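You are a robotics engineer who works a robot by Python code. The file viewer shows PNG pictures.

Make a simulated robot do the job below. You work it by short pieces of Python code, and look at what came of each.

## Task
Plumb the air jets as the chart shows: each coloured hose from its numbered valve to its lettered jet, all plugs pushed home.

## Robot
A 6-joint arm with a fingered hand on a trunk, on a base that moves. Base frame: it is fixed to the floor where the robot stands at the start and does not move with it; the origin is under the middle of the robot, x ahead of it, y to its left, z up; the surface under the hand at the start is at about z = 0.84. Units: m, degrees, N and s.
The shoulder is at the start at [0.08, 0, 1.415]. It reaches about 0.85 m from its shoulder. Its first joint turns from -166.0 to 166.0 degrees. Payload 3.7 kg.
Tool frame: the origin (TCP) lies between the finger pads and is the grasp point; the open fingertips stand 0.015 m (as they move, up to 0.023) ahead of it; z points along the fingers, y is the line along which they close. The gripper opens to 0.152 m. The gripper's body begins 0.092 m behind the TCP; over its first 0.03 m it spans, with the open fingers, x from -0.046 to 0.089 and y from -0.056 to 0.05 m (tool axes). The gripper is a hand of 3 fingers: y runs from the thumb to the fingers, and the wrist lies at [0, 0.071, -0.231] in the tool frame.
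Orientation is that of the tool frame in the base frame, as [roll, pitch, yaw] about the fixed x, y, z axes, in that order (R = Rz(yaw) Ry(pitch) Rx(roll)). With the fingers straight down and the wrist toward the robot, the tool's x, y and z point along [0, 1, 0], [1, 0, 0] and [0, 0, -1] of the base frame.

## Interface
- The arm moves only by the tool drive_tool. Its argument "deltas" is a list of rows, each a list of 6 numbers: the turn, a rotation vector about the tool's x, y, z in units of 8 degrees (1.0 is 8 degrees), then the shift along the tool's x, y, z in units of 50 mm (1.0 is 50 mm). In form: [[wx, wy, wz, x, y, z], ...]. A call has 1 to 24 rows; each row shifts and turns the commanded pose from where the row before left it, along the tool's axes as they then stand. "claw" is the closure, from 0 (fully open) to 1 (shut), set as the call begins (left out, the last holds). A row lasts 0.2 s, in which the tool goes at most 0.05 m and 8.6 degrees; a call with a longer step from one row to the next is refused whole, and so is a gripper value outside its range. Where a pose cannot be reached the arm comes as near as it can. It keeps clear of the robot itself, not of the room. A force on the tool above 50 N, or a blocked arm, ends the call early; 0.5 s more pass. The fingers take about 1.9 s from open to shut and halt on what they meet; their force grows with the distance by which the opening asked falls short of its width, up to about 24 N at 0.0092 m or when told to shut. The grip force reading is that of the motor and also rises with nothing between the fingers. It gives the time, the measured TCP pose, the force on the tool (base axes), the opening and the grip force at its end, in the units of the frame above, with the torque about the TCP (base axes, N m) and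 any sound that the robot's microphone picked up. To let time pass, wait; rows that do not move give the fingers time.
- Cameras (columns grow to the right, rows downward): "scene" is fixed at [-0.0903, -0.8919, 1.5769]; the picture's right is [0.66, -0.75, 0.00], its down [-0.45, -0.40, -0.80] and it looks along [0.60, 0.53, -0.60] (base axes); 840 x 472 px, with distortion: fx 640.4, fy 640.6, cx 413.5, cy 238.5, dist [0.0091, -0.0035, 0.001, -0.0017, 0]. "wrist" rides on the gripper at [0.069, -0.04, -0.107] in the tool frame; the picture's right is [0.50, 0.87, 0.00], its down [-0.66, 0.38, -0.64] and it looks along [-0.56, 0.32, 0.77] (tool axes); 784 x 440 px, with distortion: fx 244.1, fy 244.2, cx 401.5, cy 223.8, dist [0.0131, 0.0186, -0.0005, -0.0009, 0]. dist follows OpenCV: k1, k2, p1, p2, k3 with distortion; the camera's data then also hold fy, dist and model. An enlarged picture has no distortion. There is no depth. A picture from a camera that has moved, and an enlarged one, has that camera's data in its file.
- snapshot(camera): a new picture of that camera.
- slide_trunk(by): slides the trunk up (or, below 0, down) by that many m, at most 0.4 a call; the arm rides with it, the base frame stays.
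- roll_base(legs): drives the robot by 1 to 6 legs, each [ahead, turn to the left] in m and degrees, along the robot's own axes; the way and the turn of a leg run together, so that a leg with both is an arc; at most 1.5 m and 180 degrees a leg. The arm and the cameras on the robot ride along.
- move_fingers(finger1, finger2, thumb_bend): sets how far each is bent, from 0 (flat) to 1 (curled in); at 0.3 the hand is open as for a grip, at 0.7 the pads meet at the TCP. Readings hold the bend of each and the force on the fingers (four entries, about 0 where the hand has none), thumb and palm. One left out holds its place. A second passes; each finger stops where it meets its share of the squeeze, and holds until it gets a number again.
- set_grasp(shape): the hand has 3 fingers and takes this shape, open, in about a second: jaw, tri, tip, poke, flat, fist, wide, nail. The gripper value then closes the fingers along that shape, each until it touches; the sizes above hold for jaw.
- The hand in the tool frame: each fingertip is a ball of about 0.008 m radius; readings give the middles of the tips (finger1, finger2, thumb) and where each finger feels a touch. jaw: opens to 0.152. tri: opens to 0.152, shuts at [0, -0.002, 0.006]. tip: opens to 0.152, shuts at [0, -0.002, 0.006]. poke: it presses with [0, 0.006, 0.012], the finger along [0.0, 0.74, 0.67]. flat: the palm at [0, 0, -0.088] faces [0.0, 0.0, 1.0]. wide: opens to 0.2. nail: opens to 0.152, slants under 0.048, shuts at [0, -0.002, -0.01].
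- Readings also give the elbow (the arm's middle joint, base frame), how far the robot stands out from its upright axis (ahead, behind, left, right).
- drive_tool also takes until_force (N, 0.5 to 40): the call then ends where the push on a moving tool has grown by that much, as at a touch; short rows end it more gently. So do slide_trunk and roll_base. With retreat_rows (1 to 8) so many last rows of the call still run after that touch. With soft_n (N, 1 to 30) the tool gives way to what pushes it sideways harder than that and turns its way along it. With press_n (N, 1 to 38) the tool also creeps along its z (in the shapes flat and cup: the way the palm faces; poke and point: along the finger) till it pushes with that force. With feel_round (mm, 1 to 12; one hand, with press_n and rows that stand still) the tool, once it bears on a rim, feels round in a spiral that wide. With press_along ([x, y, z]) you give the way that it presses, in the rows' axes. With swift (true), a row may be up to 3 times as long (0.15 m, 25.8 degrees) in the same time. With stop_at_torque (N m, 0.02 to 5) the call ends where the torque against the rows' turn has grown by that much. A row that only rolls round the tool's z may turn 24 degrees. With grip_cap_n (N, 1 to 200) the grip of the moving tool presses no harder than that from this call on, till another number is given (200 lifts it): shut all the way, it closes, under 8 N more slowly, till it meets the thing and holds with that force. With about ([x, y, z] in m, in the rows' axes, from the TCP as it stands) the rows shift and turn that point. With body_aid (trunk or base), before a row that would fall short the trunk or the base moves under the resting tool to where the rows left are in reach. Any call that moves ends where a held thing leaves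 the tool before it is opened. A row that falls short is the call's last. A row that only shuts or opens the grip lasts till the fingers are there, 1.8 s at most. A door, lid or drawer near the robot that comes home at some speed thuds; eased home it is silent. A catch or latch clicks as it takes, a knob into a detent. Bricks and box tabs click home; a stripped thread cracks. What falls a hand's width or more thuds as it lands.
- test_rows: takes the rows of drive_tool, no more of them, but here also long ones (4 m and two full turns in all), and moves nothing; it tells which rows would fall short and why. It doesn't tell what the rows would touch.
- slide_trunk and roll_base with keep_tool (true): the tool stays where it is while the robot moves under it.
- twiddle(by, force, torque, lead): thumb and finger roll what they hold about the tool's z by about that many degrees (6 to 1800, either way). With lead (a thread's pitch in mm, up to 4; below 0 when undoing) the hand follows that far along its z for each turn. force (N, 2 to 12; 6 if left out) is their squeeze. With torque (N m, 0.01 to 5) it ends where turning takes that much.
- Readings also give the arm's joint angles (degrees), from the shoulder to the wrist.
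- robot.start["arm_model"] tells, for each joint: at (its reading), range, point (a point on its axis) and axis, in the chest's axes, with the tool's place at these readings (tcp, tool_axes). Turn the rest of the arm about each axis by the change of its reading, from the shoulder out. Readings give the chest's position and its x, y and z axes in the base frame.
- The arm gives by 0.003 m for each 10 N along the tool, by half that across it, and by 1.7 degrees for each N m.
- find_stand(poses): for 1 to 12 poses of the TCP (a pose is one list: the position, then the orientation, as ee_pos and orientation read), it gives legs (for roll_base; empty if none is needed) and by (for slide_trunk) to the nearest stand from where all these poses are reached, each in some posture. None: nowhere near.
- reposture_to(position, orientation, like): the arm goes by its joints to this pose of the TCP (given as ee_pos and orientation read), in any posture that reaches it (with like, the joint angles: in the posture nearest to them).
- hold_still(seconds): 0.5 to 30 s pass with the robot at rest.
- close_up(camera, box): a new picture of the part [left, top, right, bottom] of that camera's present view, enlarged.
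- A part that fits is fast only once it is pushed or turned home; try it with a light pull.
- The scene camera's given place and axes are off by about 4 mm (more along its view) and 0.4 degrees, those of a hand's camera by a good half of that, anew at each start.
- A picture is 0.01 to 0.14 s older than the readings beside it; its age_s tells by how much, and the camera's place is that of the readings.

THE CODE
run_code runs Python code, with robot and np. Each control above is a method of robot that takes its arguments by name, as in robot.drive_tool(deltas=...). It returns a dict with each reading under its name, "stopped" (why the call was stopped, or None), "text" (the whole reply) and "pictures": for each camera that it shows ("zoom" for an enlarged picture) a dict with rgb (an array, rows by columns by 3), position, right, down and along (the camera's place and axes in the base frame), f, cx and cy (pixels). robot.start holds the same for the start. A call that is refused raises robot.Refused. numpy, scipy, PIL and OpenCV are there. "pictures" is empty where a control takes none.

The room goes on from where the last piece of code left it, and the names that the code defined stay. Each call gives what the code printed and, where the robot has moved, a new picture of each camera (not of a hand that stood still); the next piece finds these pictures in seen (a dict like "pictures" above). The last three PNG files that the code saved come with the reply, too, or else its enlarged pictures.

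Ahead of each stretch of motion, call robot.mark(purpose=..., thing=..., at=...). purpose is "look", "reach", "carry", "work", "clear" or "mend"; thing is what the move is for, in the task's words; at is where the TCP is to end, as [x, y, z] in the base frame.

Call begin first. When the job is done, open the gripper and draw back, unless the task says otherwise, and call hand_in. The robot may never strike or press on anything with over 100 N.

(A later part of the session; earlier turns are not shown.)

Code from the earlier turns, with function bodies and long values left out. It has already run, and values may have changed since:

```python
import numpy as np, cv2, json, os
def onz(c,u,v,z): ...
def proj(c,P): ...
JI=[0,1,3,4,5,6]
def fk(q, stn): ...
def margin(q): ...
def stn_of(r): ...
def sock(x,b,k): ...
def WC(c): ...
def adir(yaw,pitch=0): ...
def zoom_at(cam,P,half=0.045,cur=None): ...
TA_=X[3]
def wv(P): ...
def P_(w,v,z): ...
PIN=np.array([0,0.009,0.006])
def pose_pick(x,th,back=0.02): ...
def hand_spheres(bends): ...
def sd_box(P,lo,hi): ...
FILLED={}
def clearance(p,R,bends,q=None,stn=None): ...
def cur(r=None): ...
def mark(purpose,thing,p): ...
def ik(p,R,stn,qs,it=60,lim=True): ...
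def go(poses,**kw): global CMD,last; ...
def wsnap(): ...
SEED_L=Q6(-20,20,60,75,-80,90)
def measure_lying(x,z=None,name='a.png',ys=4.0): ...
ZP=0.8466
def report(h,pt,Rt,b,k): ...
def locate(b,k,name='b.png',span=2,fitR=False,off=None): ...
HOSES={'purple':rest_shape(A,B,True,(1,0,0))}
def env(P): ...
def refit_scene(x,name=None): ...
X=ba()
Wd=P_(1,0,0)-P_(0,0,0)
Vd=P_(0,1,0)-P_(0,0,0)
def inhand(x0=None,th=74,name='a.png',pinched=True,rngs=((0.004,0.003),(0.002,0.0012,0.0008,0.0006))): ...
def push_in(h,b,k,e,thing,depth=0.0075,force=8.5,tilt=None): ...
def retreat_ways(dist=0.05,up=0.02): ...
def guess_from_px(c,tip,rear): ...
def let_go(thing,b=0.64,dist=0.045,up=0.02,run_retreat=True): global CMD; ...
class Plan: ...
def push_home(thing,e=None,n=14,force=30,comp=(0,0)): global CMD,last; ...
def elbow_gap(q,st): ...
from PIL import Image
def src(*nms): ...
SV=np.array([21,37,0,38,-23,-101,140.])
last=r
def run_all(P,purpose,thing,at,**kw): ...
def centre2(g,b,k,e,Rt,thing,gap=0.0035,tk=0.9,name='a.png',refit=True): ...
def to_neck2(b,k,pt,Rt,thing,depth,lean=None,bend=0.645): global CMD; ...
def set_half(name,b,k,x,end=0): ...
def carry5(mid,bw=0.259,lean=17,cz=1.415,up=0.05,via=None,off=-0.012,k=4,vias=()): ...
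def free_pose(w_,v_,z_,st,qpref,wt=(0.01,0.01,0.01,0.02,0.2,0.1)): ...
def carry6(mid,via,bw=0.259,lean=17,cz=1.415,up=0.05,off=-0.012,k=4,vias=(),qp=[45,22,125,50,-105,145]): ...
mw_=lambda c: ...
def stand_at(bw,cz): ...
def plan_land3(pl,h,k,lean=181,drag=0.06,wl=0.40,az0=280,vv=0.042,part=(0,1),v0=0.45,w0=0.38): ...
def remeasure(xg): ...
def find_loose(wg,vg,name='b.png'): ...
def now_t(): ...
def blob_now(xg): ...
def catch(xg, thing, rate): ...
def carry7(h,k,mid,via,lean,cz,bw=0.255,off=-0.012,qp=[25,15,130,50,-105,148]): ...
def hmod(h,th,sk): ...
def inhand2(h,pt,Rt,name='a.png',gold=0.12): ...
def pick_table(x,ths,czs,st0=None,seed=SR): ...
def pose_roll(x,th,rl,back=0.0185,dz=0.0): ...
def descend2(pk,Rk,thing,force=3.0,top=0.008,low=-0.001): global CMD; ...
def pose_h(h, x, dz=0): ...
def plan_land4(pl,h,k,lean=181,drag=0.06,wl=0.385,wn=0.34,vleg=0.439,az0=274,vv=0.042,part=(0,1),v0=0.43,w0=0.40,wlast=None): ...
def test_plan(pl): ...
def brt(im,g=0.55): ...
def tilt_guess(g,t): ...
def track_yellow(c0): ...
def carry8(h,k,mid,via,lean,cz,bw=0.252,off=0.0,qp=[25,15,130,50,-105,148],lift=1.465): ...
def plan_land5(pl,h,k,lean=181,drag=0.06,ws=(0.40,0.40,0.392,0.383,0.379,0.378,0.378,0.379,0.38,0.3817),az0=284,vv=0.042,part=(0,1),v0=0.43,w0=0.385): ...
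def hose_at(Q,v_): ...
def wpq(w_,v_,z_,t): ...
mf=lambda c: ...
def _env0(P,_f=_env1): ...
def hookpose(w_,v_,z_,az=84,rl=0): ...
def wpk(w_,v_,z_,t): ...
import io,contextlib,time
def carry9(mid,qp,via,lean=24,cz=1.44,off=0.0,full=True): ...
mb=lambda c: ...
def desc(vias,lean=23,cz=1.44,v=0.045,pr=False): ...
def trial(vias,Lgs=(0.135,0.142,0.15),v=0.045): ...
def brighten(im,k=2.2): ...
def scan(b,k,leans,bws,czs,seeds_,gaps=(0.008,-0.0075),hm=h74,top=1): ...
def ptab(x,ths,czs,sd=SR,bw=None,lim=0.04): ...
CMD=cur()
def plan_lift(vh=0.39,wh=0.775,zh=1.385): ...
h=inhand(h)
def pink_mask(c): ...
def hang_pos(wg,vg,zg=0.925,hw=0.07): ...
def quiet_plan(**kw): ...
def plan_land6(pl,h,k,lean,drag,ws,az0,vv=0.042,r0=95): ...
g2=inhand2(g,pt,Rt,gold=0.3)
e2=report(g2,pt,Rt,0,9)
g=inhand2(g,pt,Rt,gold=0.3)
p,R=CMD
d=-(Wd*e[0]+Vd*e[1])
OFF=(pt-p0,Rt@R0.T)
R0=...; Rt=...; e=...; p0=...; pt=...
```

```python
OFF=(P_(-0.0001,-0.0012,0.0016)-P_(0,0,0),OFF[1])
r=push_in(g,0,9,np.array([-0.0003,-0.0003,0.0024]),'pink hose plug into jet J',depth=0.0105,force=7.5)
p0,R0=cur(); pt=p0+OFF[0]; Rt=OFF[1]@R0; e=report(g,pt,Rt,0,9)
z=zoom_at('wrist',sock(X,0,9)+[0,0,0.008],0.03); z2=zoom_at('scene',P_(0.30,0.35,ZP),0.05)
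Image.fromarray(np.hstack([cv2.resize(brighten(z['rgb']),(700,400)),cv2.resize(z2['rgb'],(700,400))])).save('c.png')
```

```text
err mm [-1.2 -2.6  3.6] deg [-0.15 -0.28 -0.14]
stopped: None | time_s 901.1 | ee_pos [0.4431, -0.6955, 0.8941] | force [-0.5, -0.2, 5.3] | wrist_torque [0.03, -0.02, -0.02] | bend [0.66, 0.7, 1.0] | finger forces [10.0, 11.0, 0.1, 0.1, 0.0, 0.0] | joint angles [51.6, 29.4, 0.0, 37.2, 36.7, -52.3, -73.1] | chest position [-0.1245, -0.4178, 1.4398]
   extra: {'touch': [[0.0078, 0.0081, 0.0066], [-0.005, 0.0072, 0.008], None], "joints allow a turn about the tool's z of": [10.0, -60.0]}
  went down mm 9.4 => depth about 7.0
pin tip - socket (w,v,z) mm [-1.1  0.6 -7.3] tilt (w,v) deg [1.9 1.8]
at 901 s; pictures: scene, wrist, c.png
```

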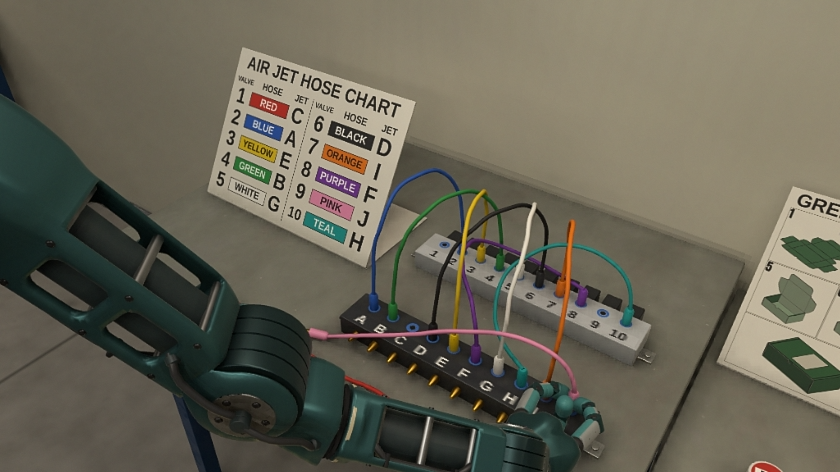

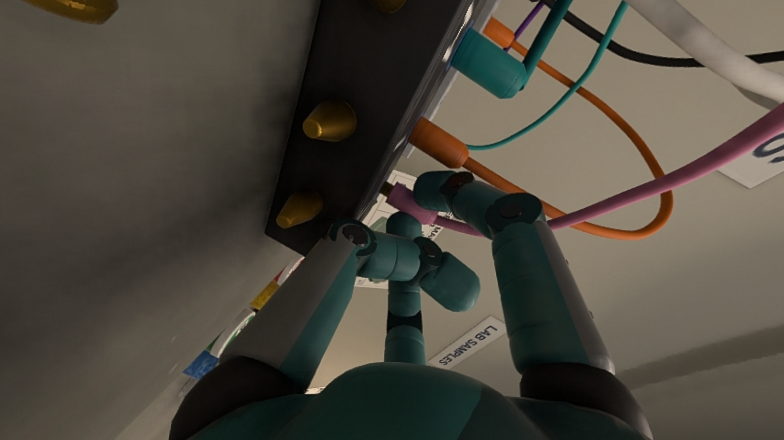

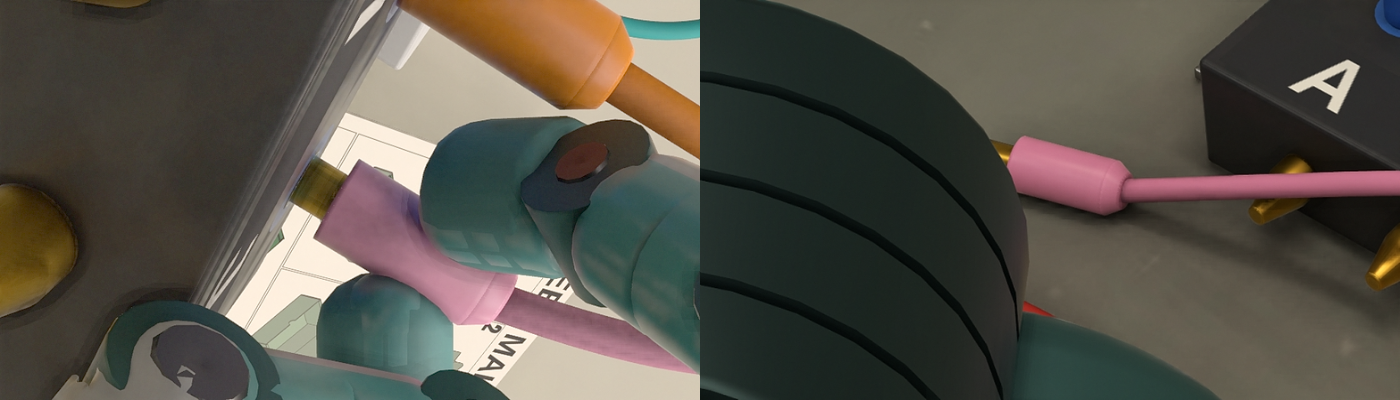

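```python
e=to_neck2(0,9,pt,Rt,'pink hose plug in jet J',0.0063,lean=181)
z=zoom_at('wrist',sock(X,0,9)+[0,0,0.025],0.035); z2=zoom_at('scene',sock(X,0,9)+[0,0,0.03],0.04)
Image.fromarray(np.hstack([cv2.resize(brighten(z['rgb']),(700,400)),cv2.resize(z2['rgb'],(700,400))])).save('a.png')
```

```text
err mm [-1.5 -2.5  1.5] deg [-0.07 -0.16 -0.03]
stopped: None | time_s 901.5 | ee_pos [0.4428, -0.6954, 0.8942] | force [0.5, 0.7, 1.1] | wrist_torque [-0.01, 0.02, 0.0] | bend [0.66, 0.7, 1.0] | finger forces [10.2, 11.6, 0.1, 0.1, 0.0, 0.0] | joint angles [51.7, 29.0, 0.0, 38.3, 36.2, -53.0, -72.5] | chest position [-0.1227, -0.4183, 1.4399]
   extra: {'touch': [[0.0087, 0.0079, 0.007], [-0.0056, 0.007, 0.008], None], "joints allow a turn about the tool's z of": [10.0, -60.0]}
stopped: None | time_s 902.8 | ee_pos [0.4427, -0.6953, 0.894] | force [-0.2, 0.7, 0.4] | bend [0.64, 0.64, 1.0] | finger forces [0.0, 0.0, 0.1, 0.1, 0.1, 0.0]
   extra: {'mean force': [-0.18, 0.22, 0.2]}
  shift (w,v,z) mm [ 7.2 -0.8 20.3] turn 1.9
  err mm [ 2.   2.9 -0.5] deg [-0.19 -0.08 -0.05]
stopped: None | time_s 903.9 | ee_pos [0.4517, -0.691, 0.9138] | force [-0.6, -0.5, -0.7] | wrist_torque [-0.03, 0.0, -0.02] | bend [0.64, 0.64, 1.0] | finger forces [0.0, 0.0, 0.1, 0.1, 0.0, 0.0] | joint angles [50.1, 25.7, 0.0, 49.3, 31.8, -57.0, -66.1] | chest position [-0.1227, -0.4184, 1.44]
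   extra: {"joints allow a turn about the tool's z of": [30.0, -60.0]}
locate: n [34] med px 0.09 tool - reading mm (w,v,z) [ 0.4 -0.9  1.7] deg [ 0.07  0.09 -0.06] dR -0.00001
NECK - socket mm [ 2.8 -2.4 42. ]
at 904 s; pictures: scene, wrist, b.png, a.png
```

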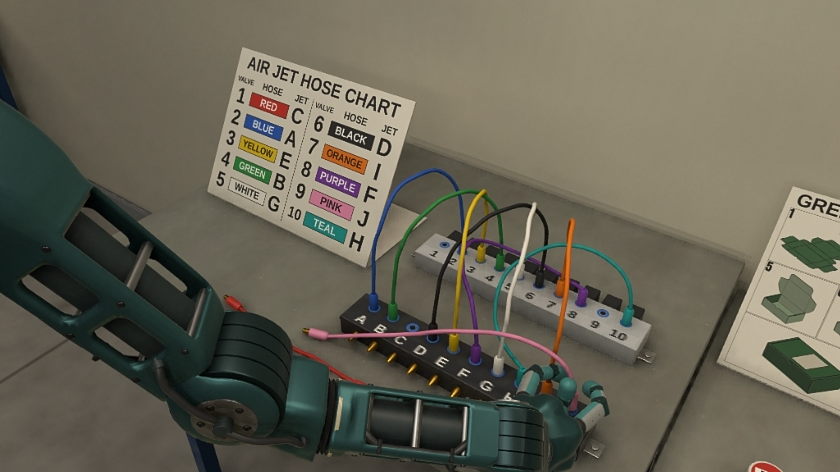

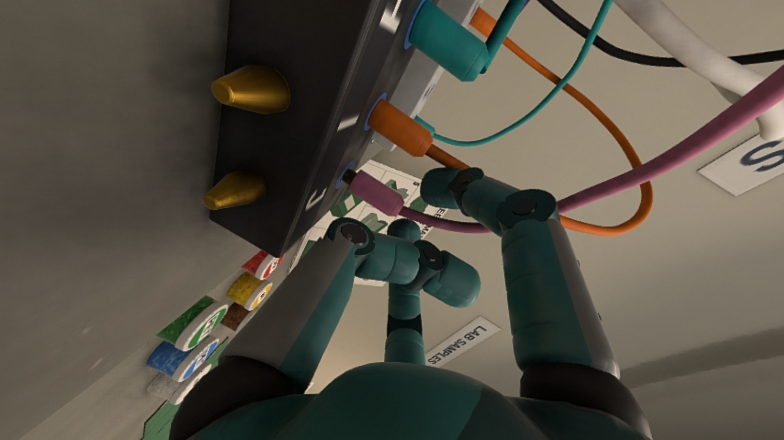

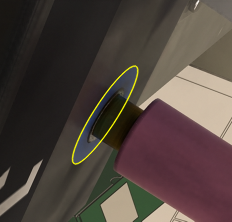

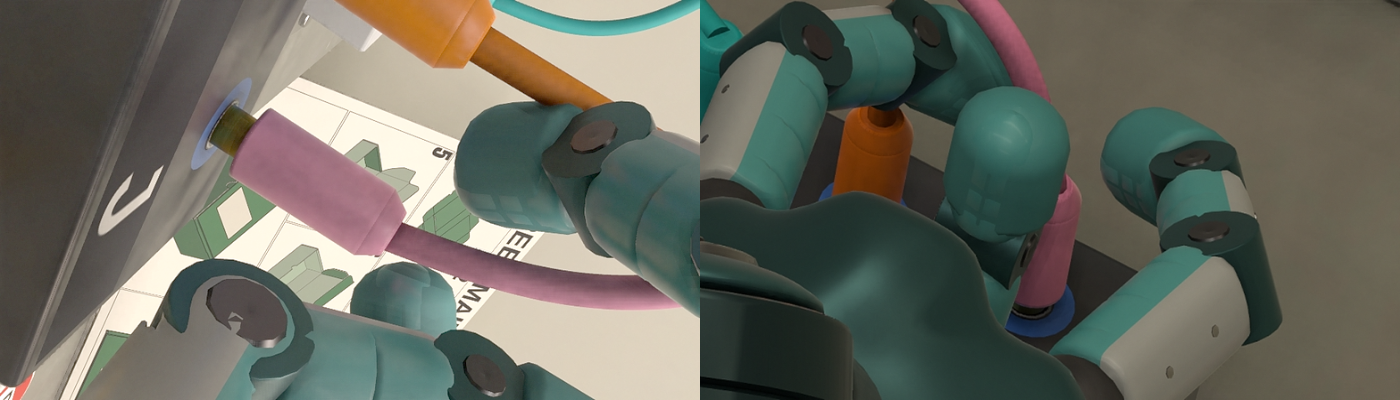

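```python
r=push_home('pink hose plug in jet J',np.array([0.0008,-0.0005,0.042]),n=14,force=31,comp=(-0.05,-0.22))
print(wv(np.array(r['ee_pos'])))
snapped='snap' in r['text']
if snapped:
    let_go('pink hose plug in jet J',run_retreat=False); FILLED[(0,9)]='pink'
z2=zoom_at('scene',P_(0.30,0.35,ZP),0.05); z=zoom_at('wrist',sock(X,0,9)+[0,0,0.02],0.035)
Image.fromarray(np.hstack([cv2.resize(brighten(z['rgb']),(700,400)),cv2.resize(z2['rgb'],(700,400))])).save('a.png')
```

```text
stopped: None | time_s 905.7 | ee_pos [0.4521, -0.6911, 0.9141] | force [1.9, -0.5, 1.1] | bend [0.71, 0.7, 1.0] | finger forces [0.0, 0.5, 0.0, 0.1, 0.0, 0.1]
   extra: {'mean force': [1.28, -0.41, 0.25], 'touch': [None, [-0.0044, -0.0022, 0.0028], None]}
  err mm [ 5.8 -1.7 14.3] deg [-0.65 -1.24 -0.44]
stopped: None | time_s 909.0 | ee_pos [0.4531, -0.6911, 0.9016] | force [4.7, 1.0, 24.8] | wrist_torque [-0.03, -0.02, 0.0] | bend [0.71, 0.69, 1.0] | finger forces [11.8, 11.0, 0.0, 0.1, 0.0, 0.1] | joint angles [49.9, 28.2, 0.0, 40.4, 35.3, -50.6, -70.9] | chest position [-0.1248, -0.4154, 1.4397]
   extra: {'touch': [[0.0049, 0.0019, 0.0003], [-0.0067, 0.0034, 0.0023], None], "joints allow a turn about the tool's z of": [10.0, -50.0], 'heard': 'snap'}
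SOUND: ['heard: snap']
[0.3797 0.734  0.9016]
  err mm [4.9 0.3 3.4] deg [-0.16 -0.28 -0.35]
stopped: None | time_s 909.8 | ee_pos [0.4522, -0.6891, 0.9044] | force [8.2, -3.9, 2.2] | wrist_torque [0.02, -0.02, -0.02] | bend [0.71, 0.69, 1.0] | finger forces [7.3, 8.2, 0.1, 0.0, 0.0, 0.1] | joint angles [49.9, 25.9, 0.0, 46.4, 32.9, -54.3, -67.6] | chest position [-0.122, -0.4175, 1.4407]
   extra: {'touch': [[0.0032, 0.0013, 0.0005], [-0.0073, 0.0014, 0.0019], None], "joints allow a turn about the tool's z of": [30.0, -60.0]}
stopped: None | time_s 911.1 | ee_pos [0.4468, -0.6865, 0.902] | force [-2.1, -0.9, 0.8] | bend [0.64, 0.64, 1.0] | finger forces [0.0, 0.2, 0.1, 0.1, 0.0, 0.0]
   extra: {'mean force': [1.06, -0.67, 0.6]}
at 911 s; pictures: scene, wrist, a.png
```

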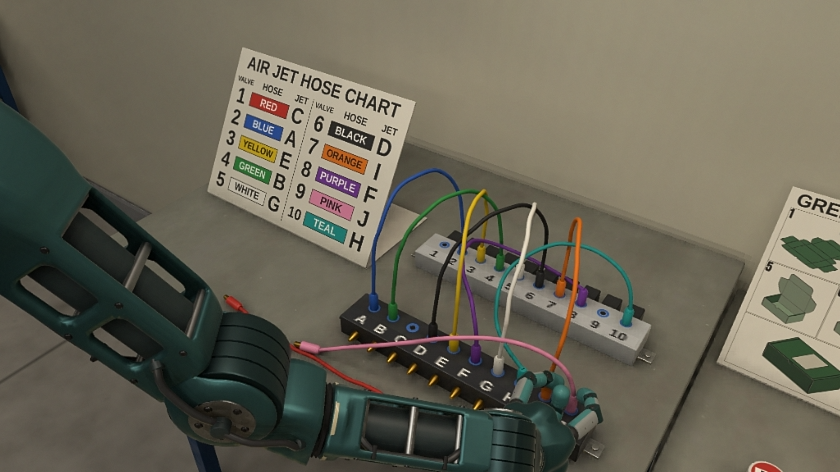

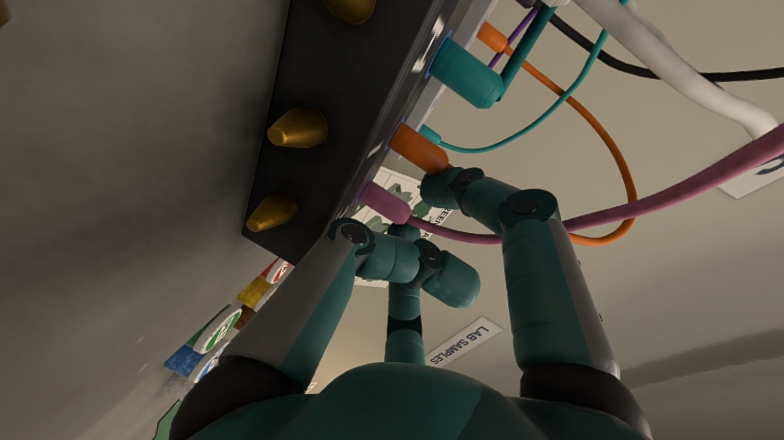

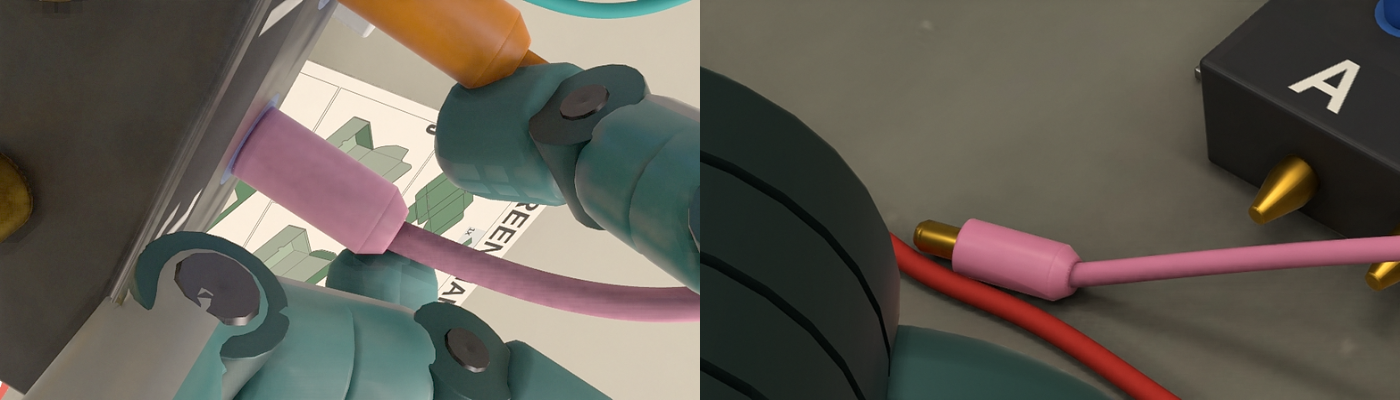

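```python
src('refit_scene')
zl=zoom_at('scene',P_(0.30,0.35,ZP),0.05); s_=zl['rgb'].shape[1]/700.,zl['rgb'].shape[0]/400.
xg=guess_from_px(zl,((915-700)*s_[0],236*s_[1]),((1075-700)*s_[0],273*s_[1])); xL=refit_scene(xg,name='b.png')
time.sleep(1); xL=refit_scene(xL,name='b.png')
print(np.degrees(xL[3]-TA_)%360)
hsv=cv2.cvtColor(zl['rgb'],cv2.COLOR_RGB2HSV); m=((hsv[...,0]<6)|(hsv[...,0]>176))&(hsv[...,1]>170)&(hsv[...,2]>40)
yy,xx=np.nonzero(m); Pr=np.array([wv(onz(zl,u,v,0.842)) for u,v in zip(xx[::3],yy[::3])])
print([(round(v_,3),round(float(np.median(Pr[np.abs(Pr[:,1]-v_)<0.003,0])),4)) for v_ in np.arange(0.335,0.40,0.01)])
stn=stn_of(last); set_half('pink',0,9,xL); Qp=HOSES['pink']; print(np.round(Qp[14:],3))
for dw in (0,0.008,0.014,0.02):
    x_=np.array(xL); x_[:3]+=Wd*dw
    for cz in (1.39,1.44):
        s_=(stn[0],stn[1],stn[2],cz); pk_,Rk_=pose_pick(x_,74,0.0185); q,e_=ik(pk_,Rk_,s_,SEED_L,lim=False); cl=clearance(pk_,Rk_,[.64,.64,1],q,s_)
        print(dw,cz,round(e_,4),round(margin(q)),np.round(q[JI]).astype(int).tolist(),{k:(round(float(v[0]),3),v[1]) for k,v in cl.items() if v[0]<0.03 and k!='table'})
```

```text
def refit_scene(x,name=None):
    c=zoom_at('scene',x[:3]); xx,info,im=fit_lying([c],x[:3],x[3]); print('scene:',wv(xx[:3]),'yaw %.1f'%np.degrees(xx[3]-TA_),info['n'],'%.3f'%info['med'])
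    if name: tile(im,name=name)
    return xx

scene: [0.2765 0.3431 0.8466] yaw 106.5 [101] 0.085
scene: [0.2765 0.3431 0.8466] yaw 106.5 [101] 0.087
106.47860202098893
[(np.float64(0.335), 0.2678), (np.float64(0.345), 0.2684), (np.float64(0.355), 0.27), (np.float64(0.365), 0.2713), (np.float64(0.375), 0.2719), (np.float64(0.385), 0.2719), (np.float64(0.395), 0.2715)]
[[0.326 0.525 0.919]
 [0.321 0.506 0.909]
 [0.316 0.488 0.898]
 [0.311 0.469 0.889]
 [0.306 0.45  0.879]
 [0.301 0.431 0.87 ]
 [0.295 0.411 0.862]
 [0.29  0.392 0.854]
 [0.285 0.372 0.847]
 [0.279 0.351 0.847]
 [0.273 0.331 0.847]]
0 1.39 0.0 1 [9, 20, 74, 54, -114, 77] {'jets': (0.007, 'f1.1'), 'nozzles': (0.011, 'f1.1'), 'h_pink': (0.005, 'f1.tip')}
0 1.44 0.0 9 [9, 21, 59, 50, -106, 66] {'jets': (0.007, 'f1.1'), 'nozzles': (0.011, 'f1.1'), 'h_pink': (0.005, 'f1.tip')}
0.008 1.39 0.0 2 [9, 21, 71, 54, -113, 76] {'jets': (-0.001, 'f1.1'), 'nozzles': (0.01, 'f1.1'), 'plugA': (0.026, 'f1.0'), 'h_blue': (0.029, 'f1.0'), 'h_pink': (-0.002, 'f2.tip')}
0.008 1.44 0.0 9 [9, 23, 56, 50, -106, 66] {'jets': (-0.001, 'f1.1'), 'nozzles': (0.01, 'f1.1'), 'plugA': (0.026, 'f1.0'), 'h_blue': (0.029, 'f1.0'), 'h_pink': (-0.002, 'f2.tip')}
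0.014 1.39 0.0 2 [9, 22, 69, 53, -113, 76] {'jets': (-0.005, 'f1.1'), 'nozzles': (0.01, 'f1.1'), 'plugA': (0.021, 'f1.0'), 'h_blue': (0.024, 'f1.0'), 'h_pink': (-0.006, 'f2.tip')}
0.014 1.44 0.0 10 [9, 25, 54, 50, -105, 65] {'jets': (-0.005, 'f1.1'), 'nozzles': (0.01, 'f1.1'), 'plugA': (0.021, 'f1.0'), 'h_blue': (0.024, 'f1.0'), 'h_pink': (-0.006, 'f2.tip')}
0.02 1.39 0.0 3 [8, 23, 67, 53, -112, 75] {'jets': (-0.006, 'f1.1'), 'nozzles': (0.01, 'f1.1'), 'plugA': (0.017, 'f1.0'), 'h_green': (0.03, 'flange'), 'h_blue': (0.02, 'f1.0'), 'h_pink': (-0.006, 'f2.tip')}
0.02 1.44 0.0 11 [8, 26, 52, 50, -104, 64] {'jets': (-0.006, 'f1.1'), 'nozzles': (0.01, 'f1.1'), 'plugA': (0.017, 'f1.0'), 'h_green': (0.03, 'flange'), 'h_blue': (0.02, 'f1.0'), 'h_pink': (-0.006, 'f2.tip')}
at 912 s; pictures: b.png
```

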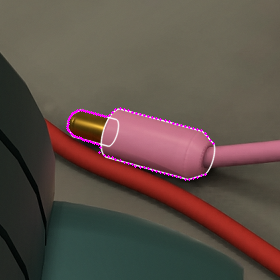

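```python
for rl in (0,-5,-8):
  for cz in (1.44,1.465):
    s_=(stn[0],stn[1],stn[2],cz); pk_,Rk_=pose_roll(xL,74,rl,dz=0.0025); q,e_=ik(pk_,Rk_,s_,SEED_L,lim=False); cl=clearance(pk_,Rk_,[.64,.64,1],q,s_)
    S,N=hand_spheres([.64,.64,1]); i1=[i for i,n in enumerate(N) if n=='f1.tip'][-1]; i2=[i for i,n in enumerate(N) if n=='f2.tip'][-1]
    print(rl,cz,round(e_,4),round(margin(q)),np.round(q[JI]).astype(int).tolist(),{k:(round(float(v[0]),3),v[1]) for k,v in cl.items() if v[0]<0.03 and k!='table'},np.round(wv(pk_+Rk_@S[i1,:3]),4),np.round(wv(pk_+Rk_@S[i2,:3]),4))
pk_,Rk_=pose_roll(xL,74,-7,dz=0.0025)
pl=Plan([.64,.64,1]); qa=pl.q; qb,e_=ik(pk_+[0,0,0.07],Rk_,pl.st,SEED_L,lim=False); print(np.round(qa),np.round(qb))
for t in np.linspace(0,1,9):
    p_,R_=fk(qa+(qb-qa)*t,pl.st)[:2]; print(round(t,2),np.round(wv(p_+R_@PIN),3),np.round(wv(R_[:,2]),2))
```

```text
0 1.44 0.0 8 [9, 21, 60, 51, -107, 67] {'jets': (0.008, 'f1.1'), 'nozzles': (0.012, 'f1.1'), 'h_pink': (0.005, 'f1.tip')} [0.2981 0.3567 0.8507] [0.2657 0.3662 0.8507]
0 1.465 0.0 13 [9, 23, 51, 49, -102, 61] {'jets': (0.008, 'f1.1'), 'nozzles': (0.012, 'f1.1'), 'h_pink': (0.005, 'f1.tip')} [0.2981 0.3567 0.8507] [0.2657 0.3662 0.8507]
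-5 1.44 0.0 8 [8, 25, 54, 49, -107, 69] {'jets': (0.003, 'f1.1'), 'nozzles': (0.011, 'f1.1'), 'h_pink': (0.005, 'f1.tip')} [0.2982 0.3566 0.8492] [0.2659 0.3662 0.8522]
-5 1.465 0.0 14 [8, 28, 43, 48, -101, 63] {'jets': (0.003, 'f1.1'), 'nozzles': (0.011, 'f1.1'), 'h_pink': (0.005, 'f1.tip')} [0.2982 0.3566 0.8492] [0.2659 0.3662 0.8522]
-8 1.44 0.0 9 [7, 28, 49, 48, -106, 70] {'jets': (0.0, 'f1.0'), 'nozzles': (0.01, 'f1.1'), 'plugA': (0.029, 'f1.0'), 'h_green': (0.022, 'wrist'), 'h_blue': (0.025, 'flange'), 'h_pink': (0.005, 'f1.tip')} [0.2982 0.3566 0.8483] [0.2661 0.3661 0.853 ]
-8 1.465 0.0 15 [7, 32, 36, 47, -100, 63] {'jets': (0.0, 'f1.0'), 'nozzles': (0.01, 'f1.1'), 'plugA': (0.029, 'f1.0'), 'h_green': (0.022, 'wrist'), 'h_blue': (0.025, 'flange'), 'h_pink': (0.005, 'f1.tip')} [0.2982 0.3566 0.8483] [0.2661 0.3661 0.853 ]
[ 50.  25.   0.  47.  33. -55. -68.] [   7.   24.    0.   71.   54. -118.   85.]
0.0 [0.382 0.729 0.909] [ 0.96 -0.01 -0.28]
0.12 [0.413 0.697 0.918] [ 0.95  0.02 -0.3 ]
0.25 [0.434 0.658 0.918] [ 0.92  0.03 -0.38]
0.38 [0.443 0.61  0.912] [ 0.86  0.01 -0.51]
0.5 [0.439 0.555 0.903] [ 0.75 -0.06 -0.66]
0.62 [0.419 0.497 0.896] [ 0.58 -0.14 -0.8 ]
0.75 [0.384 0.441 0.895] [ 0.36 -0.22 -0.91]
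0.88 [0.336 0.394 0.903] [ 0.09 -0.26 -0.96]
1.0 [0.282 0.361 0.921] [-0.19 -0.23 -0.95]
at 912 s; pictures: none, as the robot has not moved
```

```python
Qsave=HOSES.pop('pink')
t0=time.time()
scan(1,8,(-25,-15,-5,5,10,15,20,30),(0.23,0.258),(1.34,1.36,1.38,1.40,1.42),(SV,),top=3); print(time.time()-t0)
scan(1,8,(170,180,190,200,210,220,230),(-0.05,0.0,0.05,0.1,0.15),(1.38,1.41,1.44),(np.array([40,10,0,80,20,-60,-60.]),)); print(time.time()-t0)
HOSES['pink']=Qsave
print(np.round(HOSES['teal'][14:],3)); print(np.round(HOSES['purple'][18:],3))
```

```text
-25 none
-15 none
-5 none
5 0.39 0.258 1.34 8 [28, 50, 23, -18, -99, 146] {'valves': (0.019, 'f1.tip'), 'coils': (0.006, 'f3.0'), 'plug10': (0.006, 'f1.tip'), 'plug8': (0.001, 'f2.tip'), 'h_teal': (0.008, 'f1.1'), 'h_purple': (0.004, 'f2.tip')}
10 0.45 0.258 1.34 5 [27, 44, 36, -20, -105, 141] {'valves': (0.019, 'f1.tip'), 'coils': (0.005, 'f3.0'), 'plug10': (0.009, 'f1.tip'), 'plug8': (-0.001, 'f2.tip'), 'h_teal': (0.011, 'f1.tip'), 'h_purple': (0.002, 'f2.tip'), 'h_black': (0.02, 'upper'), 'h_white': (0.013, 'upper'), 'h_green': (0.023, 'upper'), 'h_yellow': (0.019, 'upper')}
10 0.26 0.258 1.36 12 [27, 49, 20, -19, -95, 144] {'valves': (0.019, 'f1.tip'), 'coils': (0.005, 'f3.0'), 'plug10': (0.009, 'f1.tip'), 'plug8': (-0.001, 'f2.tip'), 'h_teal': (0.011, 'f1.tip'), 'h_purple': (0.002, 'f2.tip')}
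15 0.72 0.258 1.36 9 [25, 42, 36, -21, -101, 138] {'valves': (0.019, 'f1.tip'), 'coils': (0.005, 'f3.0'), 'plug10': (0.011, 'f1.tip'), 'plug8': (-0.003, 'f2.tip'), 'plug7': (0.023, 'f2.1'), 'h_teal': (0.013, 'f1.tip'), 'h_purple': (-0.0, 'f2.tip'), 'h_orange': (0.022, 'f2.1'), 'h_white': (0.024, 'upper'), 'h_yellow': (0.02, 'upper')}
15 0.28 0.258 1.34 3 [25, 39, 44, -22, -108, 136] {'valves': (0.019, 'f1.tip'), 'coils': (0.005, 'f3.0'), 'plug10': (0.011, 'f1.tip'), 'plug8': (-0.003, 'f2.tip'), 'plug7': (0.023, 'f2.1'), 'h_teal': (0.013, 'f1.tip'), 'h_purple': (-0.0, 'f2.tip'), 'h_orange': (0.022, 'f2.1'), 'h_black': (0.009, 'upper'), 'h_white': (0.001, 'upper'), 'h_green': (-0.003, 'upper'), 'h_yellow': (-0.007, 'upper')}
20 0.99 0.258 1.38 12 [24, 40, 35, -22, -98, 136] {'valves': (0.019, 'f1.tip'), 'coils': (0.004, 'f3.0'), 'plug10': (0.013, 'f1.tip'), 'plug8': (-0.004, 'f2.tip'), 'plug7': (0.02, 'f2.1'), 'h_teal': (0.015, 'f1.tip'), 'h_purple': (-0.002, 'f2.1'), 'h_orange': (0.018, 'f2.0'), 'h_yellow': (0.024, 'upper')}
20 0.65 0.23 1.34 8 [22, 44, 35, -22, -102, 136] {'valves': (0.019, 'f1.tip'), 'coils': (0.004, 'f3.0'), 'plug10': (0.013, 'f1.tip'), 'plug8': (-0.004, 'f2.tip'), 'plug7': (0.02, 'f2.1'), 'h_teal': (0.015, 'f1.tip'), 'h_purple': (-0.002, 'f2.1'), 'h_orange': (0.018, 'f2.0'), 'h_black': (0.022, 'upper'), 'h_white': (0.016, 'upper'), 'h_green': (0.009, 'upper'), 'h_yellow': (0.004, 'upper')}
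20 0.56 0.258 1.36 7 [24, 37, 44, -23, -104, 133] {'valves': (0.019, 'f1.tip'), 'coils': (0.004, 'f3.0'), 'plug10': (0.013, 'f1.tip'), 'plug8': (-0.004, 'f2.tip'), 'plug7': (0.02, 'f2.1'), 'h_teal': (0.015, 'f1.tip'), 'h_purple': (-0.002, 'f2.1'), 'h_orange': (0.018, 'f2.0'), 'h_black': (0.019, 'upper'), 'h_white': (0.013, 'upper'), 'h_green': (-0.002, 'upper'), 'h_yellow': (-0.008, 'upper')}
30 1.17 0.258 1.4 14 [21, 33, 44, -25, -97, 129] {'valves': (0.019, 'f1.tip'), 'coils': (0.001, 'f3.0'), 'plug10': (0.016, 'f1.tip'), 'plug8': (-0.005, 'f2.tip'), 'plug7': (0.015, 'f2.1'), 'h_teal': (0.019, 'f1.tip'), 'h_purple': (-0.005, 'f2.1'), 'h_orange': (0.007, 'f2.0'), 'h_green': (0.008, 'upper'), 'h_yellow': (0.003, 'upper')}
30 1.05 0.23 1.38 14 [20, 39, 36, -25, -96, 131] {'valves': (0.019, 'f1.tip'), 'coils': (0.001, 'f3.0'), 'plug10': (0.016, 'f1.tip'), 'plug8': (-0.005, 'f2.tip'), 'plug7': (0.015, 'f2.1'), 'h_teal': (0.019, 'f1.tip'), 'h_purple': (-0.005, 'f2.1'), 'h_orange': (0.007, 'f2.0'), 'h_green': (0.014, 'upper'), 'h_yellow': (0.008, 'upper')}
30 0.86 0.258 1.42 20 [21, 36, 32, -25, -89, 133] {'valves': (0.019, 'f1.tip'), 'coils': (0.001, 'f3.0'), 'plug10': (0.016, 'f1.tip'), 'plug8': (-0.005, 'f2.tip'), 'plug7': (0.015, 'f2.1'), 'h_teal': (0.019, 'f1.tip'), 'h_purple': (-0.005, 'f2.1'), 'h_orange': (0.007, 'f2.0')}
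0.7657856941223145
170 3.07 0.0 1.38 47 [39, 15, 77, 17, -65, -34] {'valves': (0.017, 'f3.1'), 'plug10': (0.008, 'f2.tip'), 'plugH': (0.023, 'body'), 'plug8': (-0.0, 'f1.tip'), 'plugI': (0.025, 'body'), 'h_teal': (0.011, 'f2.tip'), 'h_purple': (0.002, 'f1.tip'), 'h_orange': (-0.025, 'flange'), 'h_white': (0.002, 'flange')}
180 3.01 0.05 1.38 39 [48, 13, 80, 25, -73, -53] {'valves': (0.018, 'f3.1'), 'plug10': (0.004, 'f2.tip'), 'plug8': (0.004, 'f1.tip'), 'plugI': (0.02, 'body'), 'h_teal': (0.006, 'f2.1'), 'h_purple': (0.007, 'f1.tip'), 'h_orange': (-0.033, 'flange')}
190 2.71 0.05 1.38 35 [51, 19, 72, 29, -77, -66] {'jets': (0.016, 'cam'), 'valves': (0.017, 'f3.1'), 'plug10': (-0.001, 'f2.tip'), 'plug8': (0.009, 'f1.tip'), 'plugJ': (0.023, 'body'), 'h_teal': (-0.0, 'f2.1'), 'h_purple': (0.011, 'f1.tip'), 'h_orange': (-0.003, 'flange')}
200 2.31 0.1 1.41 33 [59, 21, 61, 32, -79, -86] {'jets': (0.011, 'cam'), 'valves': (0.015, 'f3.1'), 'plug10': (-0.004, 'f2.tip'), 'plugH': (0.02, 'cam'), 'plug8': (0.013, 'f1.tip'), 'plugI': (0.024, 'cam'), 'h_teal': (-0.006, 'f2.1'), 'h_purple': (0.016, 'f1.tip'), 'h_orange': (0.018, 'fore')}
210 2.09 0.1 1.38 26 [59, 28, 57, 32, -86, -93] {'jets': (0.009, 'cam'), 'valves': (0.011, 'f3.0'), 'plug10': (-0.005, 'f2.tip'), 'plug8': (0.016, 'f1.tip'), 'plugI': (0.017, 'cam'), 'h_teal': (-0.012, 'f2.1'), 'h_purple': (0.019, 'f1.tip'), 'h_orange': (0.02, 'fore')}
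220 1.65 0.15 1.38 20 [64, 31, 51, 31, -92, -107] {'jets': (0.012, 'cam'), 'valves': (0.005, 'f3.0'), 'plug10': (-0.005, 'f2.tip'), 'plug8': (0.019, 'f1.tip'), 'plugJ': (0.02, 'cam'), 'h_teal': (-0.012, 'f2.1'), 'h_purple': (0.022, 'f1.tip'), 'h_orange': (0.011, 'fore')}
230 0.59 0.15 1.38 23 [63, 44, 27, 29, -85, -120] {'jets': (0.019, 'cam'), 'valves': (-0.001, 'f3.0'), 'plug10': (-0.002, 'f2.tip'), 'plug8': (0.021, 'f1.tip'), 'h_teal': (-0.006, 'f2.1'), 'h_purple': (0.024, 'f1.tip')}
1.5745735168457031
[[0.506 0.567 0.959]
 [0.487 0.567 0.948]
 [0.469 0.572 0.938]
 [0.451 0.581 0.929]
 [0.435 0.594 0.921]
 [0.42  0.609 0.916]
 [0.406 0.625 0.912]
 [0.394 0.643 0.91 ]
 [0.381 0.661 0.908]
 [0.381 0.661 0.886]
 [0.381 0.661 0.865]]
[[0.592 0.575 0.902]
 [0.594 0.597 0.901]
 [0.592 0.619 0.902]
 [0.588 0.64  0.904]
 [0.581 0.661 0.907]
 [0.581 0.661 0.885]
 [0.581 0.661 0.864]]
at 912 s; pictures: none, as the robot has not moved
```

```python
pk_,Rk_=pose_roll(xL,74,5,dz=0.0015)
hov=(pk_+[0,0,0.024]-Wd*0.003,Rk_)
pre_=pose_roll(xL,74,16); pre_=(pre_[0]+[0,0,0.055]-Wd*0.014+Vd*0.006,pre_[1])
pl=Plan([.64,.64,1])
pl.way(pre_,SEED_L,pre=retreat_ways(0.045,0.018),post=[hov+(0.55,)],cl=0.025,v=0.048,w=8.2,zmin=0.9,mgn=5)
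P=pl.steps[0][1]; q=np.array(last['joint angles'],float); print(pl.ok,'elbow %.3f'%min(elbow_gap(f_[3],f_[4]) for f_ in pl.fr))
for i,(p_,R_) in enumerate(P):
    q,e_=ik(p_,R_,stn,q,lim=False)
    if i%2==0 or i==len(P)-1:
        cl=clearance(p_,R_,[.64,.64,1],q,stn); print(i,np.round(wv(p_+R_@PIN),3),np.round(q[JI]).astype(int).tolist(),{k:(round(float(v[0]),3),v[1]) for k,v in cl.items() if v[0]<0.025})
```

```text
rows 19 ikerr 0.0000 margin 3 (15, [14, 8, 88, 56, -112, 64]) max dq 11 end [10, 16, 73, 53, -110, 69] {'nozzles': (0.0225, 'f3.0', 0), 'plugI': (0.0061, 'f1.tip', 0), 'plugJ': (0.0041, 'f2.tip', 0), 'h_orange': (0.0068, 'f1.tip', 0), 'h_pink': (0.0055, 'f2.tip', 0)}
True elbow 0.164
0 [0.368 0.728 0.915] [52, 22, 53, 32, -58, -67] {'nozzles': (0.023, 'f3.0'), 'plugI': (0.006, 'f1.tip'), 'plugJ': (0.004, 'f2.tip'), 'h_orange': (0.007, 'f1.tip'), 'h_pink': (0.006, 'f2.tip')}
2 [0.334 0.704 0.918] [53, 14, 70, 28, -71, -57] {}
4 [0.318 0.656 0.912] [49, 9, 81, 26, -84, -39] {}
6 [0.298 0.601 0.911] [44, 4, 92, 27, -97, -20] {'h_pink': (0.025, 'f1.1')}
8 [0.281 0.542 0.91 ] [37, 0, 100, 31, -106, 0] {'h_pink': (0.025, 'f1.tip')}
10 [0.272 0.482 0.904] [29, -1, 102, 38, -110, 22] {'h_pink': (0.024, 'f1.tip')}
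12 [0.271 0.427 0.896] [21, 1, 98, 46, -110, 42] {}
14 [0.27  0.383 0.897] [16, 6, 92, 54, -111, 58] {}
16 [0.272 0.365 0.89 ] [13, 11, 83, 56, -112, 67] {}
18 [0.279 0.361 0.874] [10, 16, 73, 53, -110, 69] {'h_pink': (0.02, 'f1.tip')}
at 912 s; pictures: none, as the robot has not moved
```

```python
r=run_all(P,'reach','pink hose loose plug',pk_)
xm=measure_lying(xL)
zw=zoom_at('wrist',xm[:3]+Vd*0.015,0.045); Image.fromarray(brighten(zw['rgb'])).save('b.png')
hsv=cv2.cvtColor(zw['rgb'],cv2.COLOR_RGB2HSV); m=((hsv[...,0]<6)|(hsv[...,0]>176))&(hsv[...,1]>170)&(hsv[...,2]>30)
yy,xx=np.nonzero(m); Pr=np.array([wv(onz(zw,u,v,xm[2]-0.0045)) for u,v in zip(xx[::3],yy[::3])])
print([(round(float(v_),3),np.round(np.percentile(Pr[np.abs(Pr[:,1]-v_)<0.002,0],[3,97]),4).tolist()) for v_ in np.arange(0.30,0.40,0.01) if (np.abs(Pr[:,1]-v_)<0.002).sum()>5])
```

```text
err mm [ 2.5 -3.   0.2] deg [-0.09 -0.04  0.12]
stopped: None | time_s 916.5 | ee_pos [0.3133, -0.3271, 0.8825] | force [0.2, 0.9, 0.0] | wrist_torque [-0.02, 0.02, -0.02] | bend [0.64, 0.64, 1.0] | finger forces [0.0, 0.0, 0.0, 0.0, 0.0, 0.0] | joint angles [10.7, 16.7, 0.0, 72.3, 53.1, -110.3, 68.3] | chest position [-0.1236, -0.4176, 1.4404]
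   extra: {"joints allow a turn about the tool's z of": [100.0, -10.0]}
plug [0.2763 0.3441 0.8514] yaw 106.6 shift mm [-0.1 -1.1  4.8] [96] 0.075
[(0.3, [0.2084, 0.273]), (0.31, [0.2664, 0.2724]), (0.32, [0.2652, 0.271]), (0.33, [0.2643, 0.2699]), (0.34, [0.264, 0.2685]), (0.35, [0.2651, 0.2682]), (0.36, [0.2668, 0.2711]), (0.37, [0.2681, 0.2735]), (0.38, [0.2685, 0.2739]), (0.39, [0.2682, 0.2738]), (0.4, [0.2678, 0.2733])]
at 916 s; pictures: scene, wrist, a.png, b.png
```

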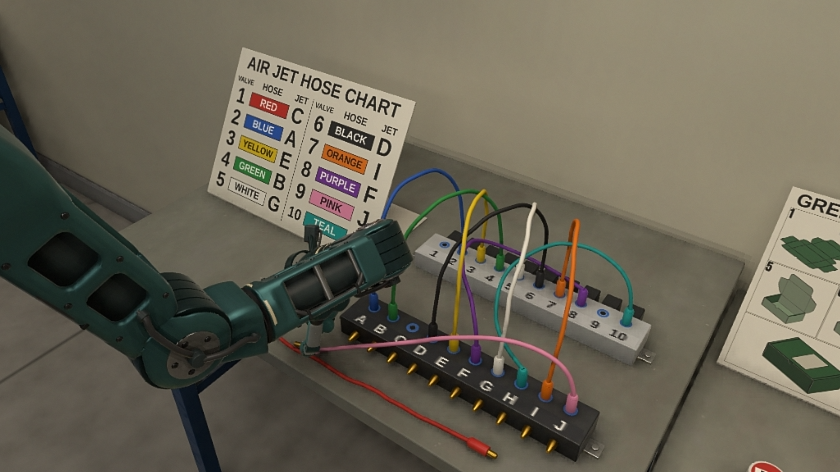

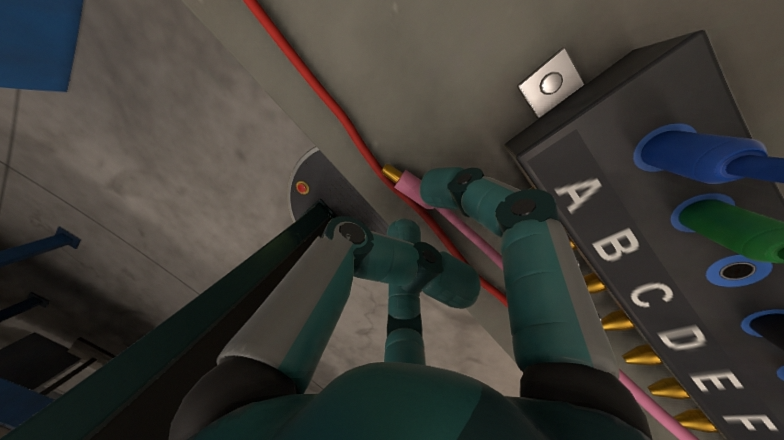

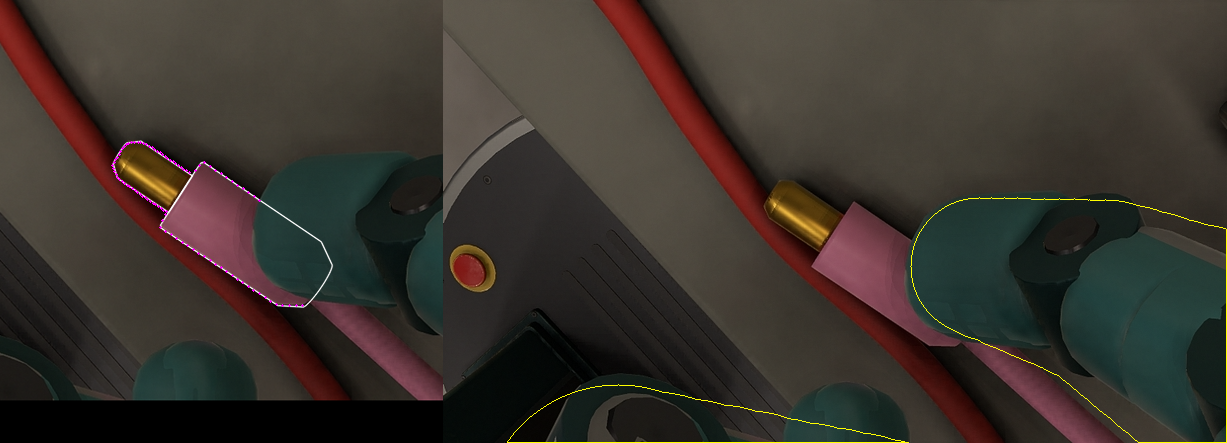

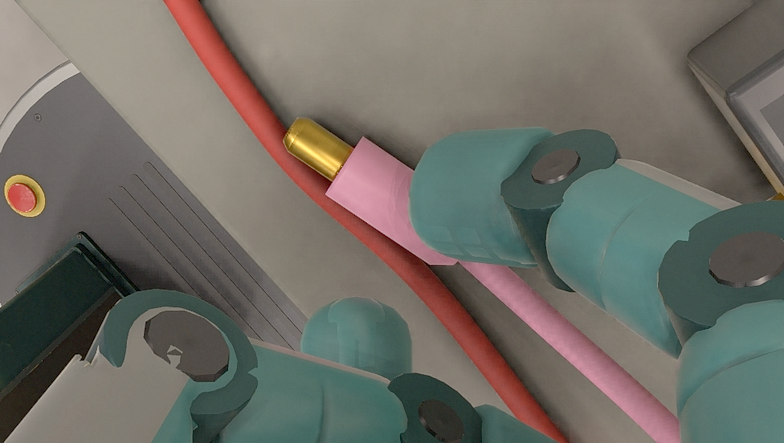

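```python
pt,Rt=locate(0,2,span=0); p0,R0=cur()
cw=WC(wsnap()); cwc=dict(cw); Rof=Rt@R0.T; cwc['position']=pt+Rof@(cw['position']-p0)
for k_ in ('right','down','along'): cwc[k_]=Rof@cw[k_]
for px in ((505,146),(702,31),(583,260)): print(px,np.round(wv(onz(cwc,*px,0.8775)),4))
print('model face',[round(float(env(P_(w_,0.39,0.87)[None])['jets'][0]),4) for w_ in (0.33,0.34)],[round(float(env(P_(0.37,v_,0.87)[None])['jets'][0]),4) for v_ in (0.36,0.37)])
xt=np.array(xm); xt[:3]=pt+Rof@(xm[:3]-p0); print('plug in true frame',wv(xt[:3]))
for dw,rl in ((0,5),(0.006,5),(0.009,5),(0.009,8)):
    x_=np.array(xt); x_[2]=ZP; x_[:3]+=adir(x_[3]-np.pi/2)*dw; pk_,Rk_=pose_roll(x_,74,rl,dz=0.0015); cl=clearance(pk_,Rk_,[.64,.64,1])
    print(dw,rl,{k:(round(float(v[0]),4),v[1]) for k,v in cl.items() if v[0]<0.02},np.round(wv(pk_+Rk_@np.array([-0.0139,0.0139,0.016])),4),np.round(wv(pk_+Rk_@np.array([0.0139,0.0139,0.016])),4))
```

```text
locate: n [34] med px 0.13 tool - reading mm (w,v,z) [-2.  -2.   1.5] deg [ 0.07  0.15 -0.05] dR -0.00001
(505, 146) [0.3344 0.3599 0.8775]
(702, 31) [0.4005 0.3679 0.8775]
(583, 260) [0.3333 0.4387 0.8775]
model face [0.017, 0.007] [0.014, 0.004]
plug in true frame [0.2742 0.342  0.8528]
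0 5 {'table': (0.0011, 'f2.tip'), 'jets': (0.0135, 'f1.1'), 'nozzles': (0.0145, 'f1.1'), 'h_pink': (0.0036, 'f1.tip')} [0.2675 0.3653 0.838 ] [0.294  0.3574 0.8404]
0.006 5 {'table': (0.0011, 'f2.tip'), 'jets': (0.0087, 'f1.1'), 'nozzles': (0.0145, 'f1.1'), 'h_pink': (0.001, 'f2.tip')} [0.2732 0.3636 0.838 ] [0.2998 0.3557 0.8404]
0.009 5 {'table': (0.0011, 'f2.tip'), 'jets': (0.0065, 'f1.1'), 'nozzles': (0.015, 'f1.1'), 'h_pink': (-0.0019, 'f2.tip')} [0.2761 0.3628 0.838 ] [0.3026 0.3549 0.8404]
0.009 8 {'table': (0.0002, 'f2.tip'), 'jets': (0.0092, 'f1.1'), 'nozzles': (0.0157, 'f1.1'), 'h_pink': (-0.002, 'f2.tip')} [0.2766 0.3626 0.8373] [0.303  0.3547 0.8412]
at 916 s; pictures: b.png
```

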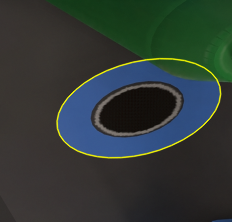

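```python
print(wv(cwc['position']))
def boxlines(w0_,w1_,v0_,v1_,z0_,z1_):
    C=[(w0_,v1_,z1_),(w0_,v0_,z1_),(w1_,v0_,z1_),(w1_,v1_,z1_)]; L=[C,[(w0_,v1_,z0_),(w0_,v0_,z0_),(w1_,v0_,z0_)],[(w0_,v0_,z0_),(w0_,v0_,z1_)]]
    return [np.vstack([np.linspace(P_(*a),P_(*b),12) for a,b in zip(l[:-1],l[1:])]) for l in L]
zw=zoom_at('wrist',P_(0.35,0.385,0.87),0.05); zwc=dict(zw); zwc['position']=pt+Rof@(zw['position']-p0)
for k_ in ('right','down','along'): zwc[k_]=Rof@zw[k_]
zs_=zoom_at('scene',P_(0.35,0.40,0.865),0.06); ims=[]
for c_ in (zwc,zs_):
    im=brighten(c_['rgb'])
    for l in boxlines(0.347,0.405,0.374,0.46,0.8394,0.8775): cv2.polylines(im,[proj(c_,l).astype(np.int32)],False,(255,0,255),1,cv2.LINE_AA)
    ims.append(cv2.resize(im,(784,443)))
Image.fromarray(np.hstack(ims)).save('a.png')
```

```text
[0.33   0.3273 1.0068]
at 916 s; pictures: a.png
```

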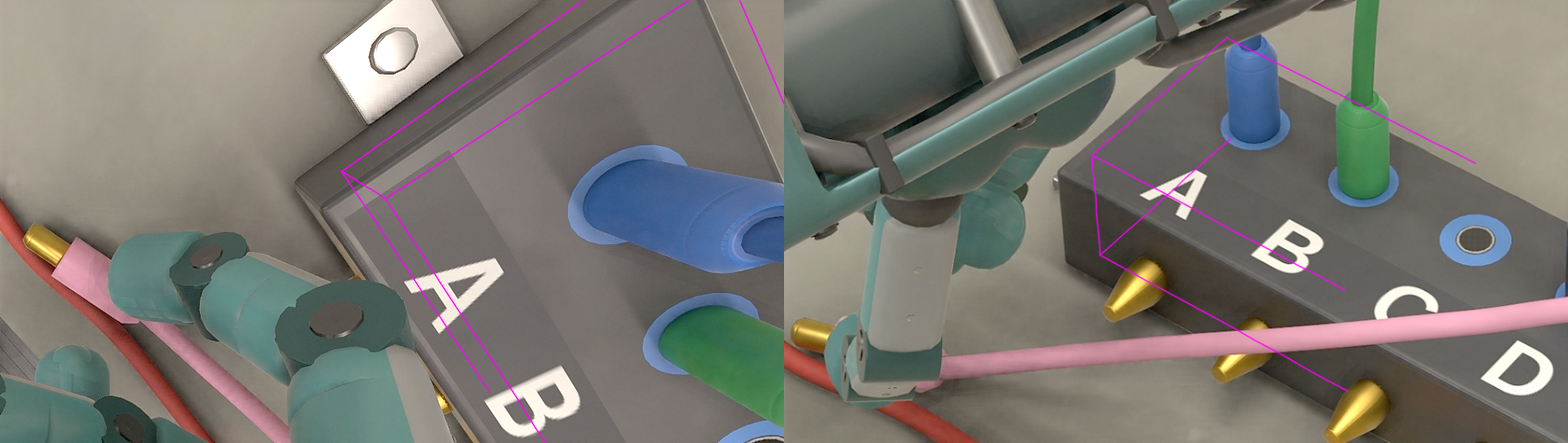

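```python
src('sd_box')
_env2=_env0
def _env0(P,_f=_env2):
    o=_f(P); Qw=wv(P); o['jets']=sd_box(Qw,[0.334,0.369,0.80],[0.400,0.768,0.8775])
    o['nozzles']=np.min([np.linalg.norm(Qw-np.array([w_,0.4025+0.0369*k_,0.858]),axis=1)-r_ for k_ in range(10) for w_,r_ in ((0.315,0.003),(0.322,0.0045),(0.329,0.006))],0); return o
print('nozzle tip from scene',wv(onz(zs_,(1112-784)*zs_['rgb'].shape[1]/784.,313*zs_['rgb'].shape[0]/443.,0.858)))
S_t=np.array([0.2742,0.342])
for az,dw in ((106.6,0),(106.6,0.006),(115,0.004),(122,0.003),(130,0.002)):
  for rl in (0,6):
    x_=np.r_[P_(S_t[0]+dw,S_t[1],ZP),TA_+np.radians(az),0]; pk_,Rk_=pose_roll(x_,74,rl,dz=0.0005+0.00025*rl); o=[]
    for cz in (1.44,1.475):
        s_=(stn[0],stn[1],stn[2],cz); q,e_=ik(pk_,Rk_,s_,np.array(last['joint angles'],float),lim=False); o.append((round(margin(q)),int(q[3])) if e_<1e-3 else None)
    cl=clearance(pk_,Rk_,[.645,.645,1],q,s_)
    print(az,dw,rl,o,{k:(round(float(v[0]),4),v[1]) for k,v in cl.items() if v[0]<0.02 and k not in('table','h_pink')},'near rim',np.round(wv(pk_+Rk_@np.array([-0.0135,0.0135,0.016]))[:2],4))
```

```text
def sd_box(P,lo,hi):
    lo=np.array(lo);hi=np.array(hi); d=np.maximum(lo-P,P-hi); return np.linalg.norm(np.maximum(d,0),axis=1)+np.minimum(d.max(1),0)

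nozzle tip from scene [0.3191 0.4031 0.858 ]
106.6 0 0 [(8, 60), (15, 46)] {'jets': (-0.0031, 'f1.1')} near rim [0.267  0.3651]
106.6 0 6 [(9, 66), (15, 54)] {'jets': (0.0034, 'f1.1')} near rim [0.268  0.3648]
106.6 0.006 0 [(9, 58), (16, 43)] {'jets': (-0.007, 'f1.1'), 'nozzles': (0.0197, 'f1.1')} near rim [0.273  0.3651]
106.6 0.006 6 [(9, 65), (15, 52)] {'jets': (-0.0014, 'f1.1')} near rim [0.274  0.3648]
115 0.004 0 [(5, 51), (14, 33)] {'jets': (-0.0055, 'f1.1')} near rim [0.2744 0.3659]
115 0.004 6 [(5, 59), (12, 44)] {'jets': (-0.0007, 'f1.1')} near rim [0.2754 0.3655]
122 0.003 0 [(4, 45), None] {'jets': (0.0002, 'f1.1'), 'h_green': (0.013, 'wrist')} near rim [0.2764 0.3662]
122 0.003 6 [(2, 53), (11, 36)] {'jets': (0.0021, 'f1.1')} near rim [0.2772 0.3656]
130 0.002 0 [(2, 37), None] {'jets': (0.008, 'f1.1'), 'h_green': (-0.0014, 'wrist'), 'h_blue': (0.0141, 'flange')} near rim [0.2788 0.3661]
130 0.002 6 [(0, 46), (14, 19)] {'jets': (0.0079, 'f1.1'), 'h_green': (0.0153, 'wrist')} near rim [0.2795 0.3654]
at 916 s; pictures: none, as the robot has not moved
```

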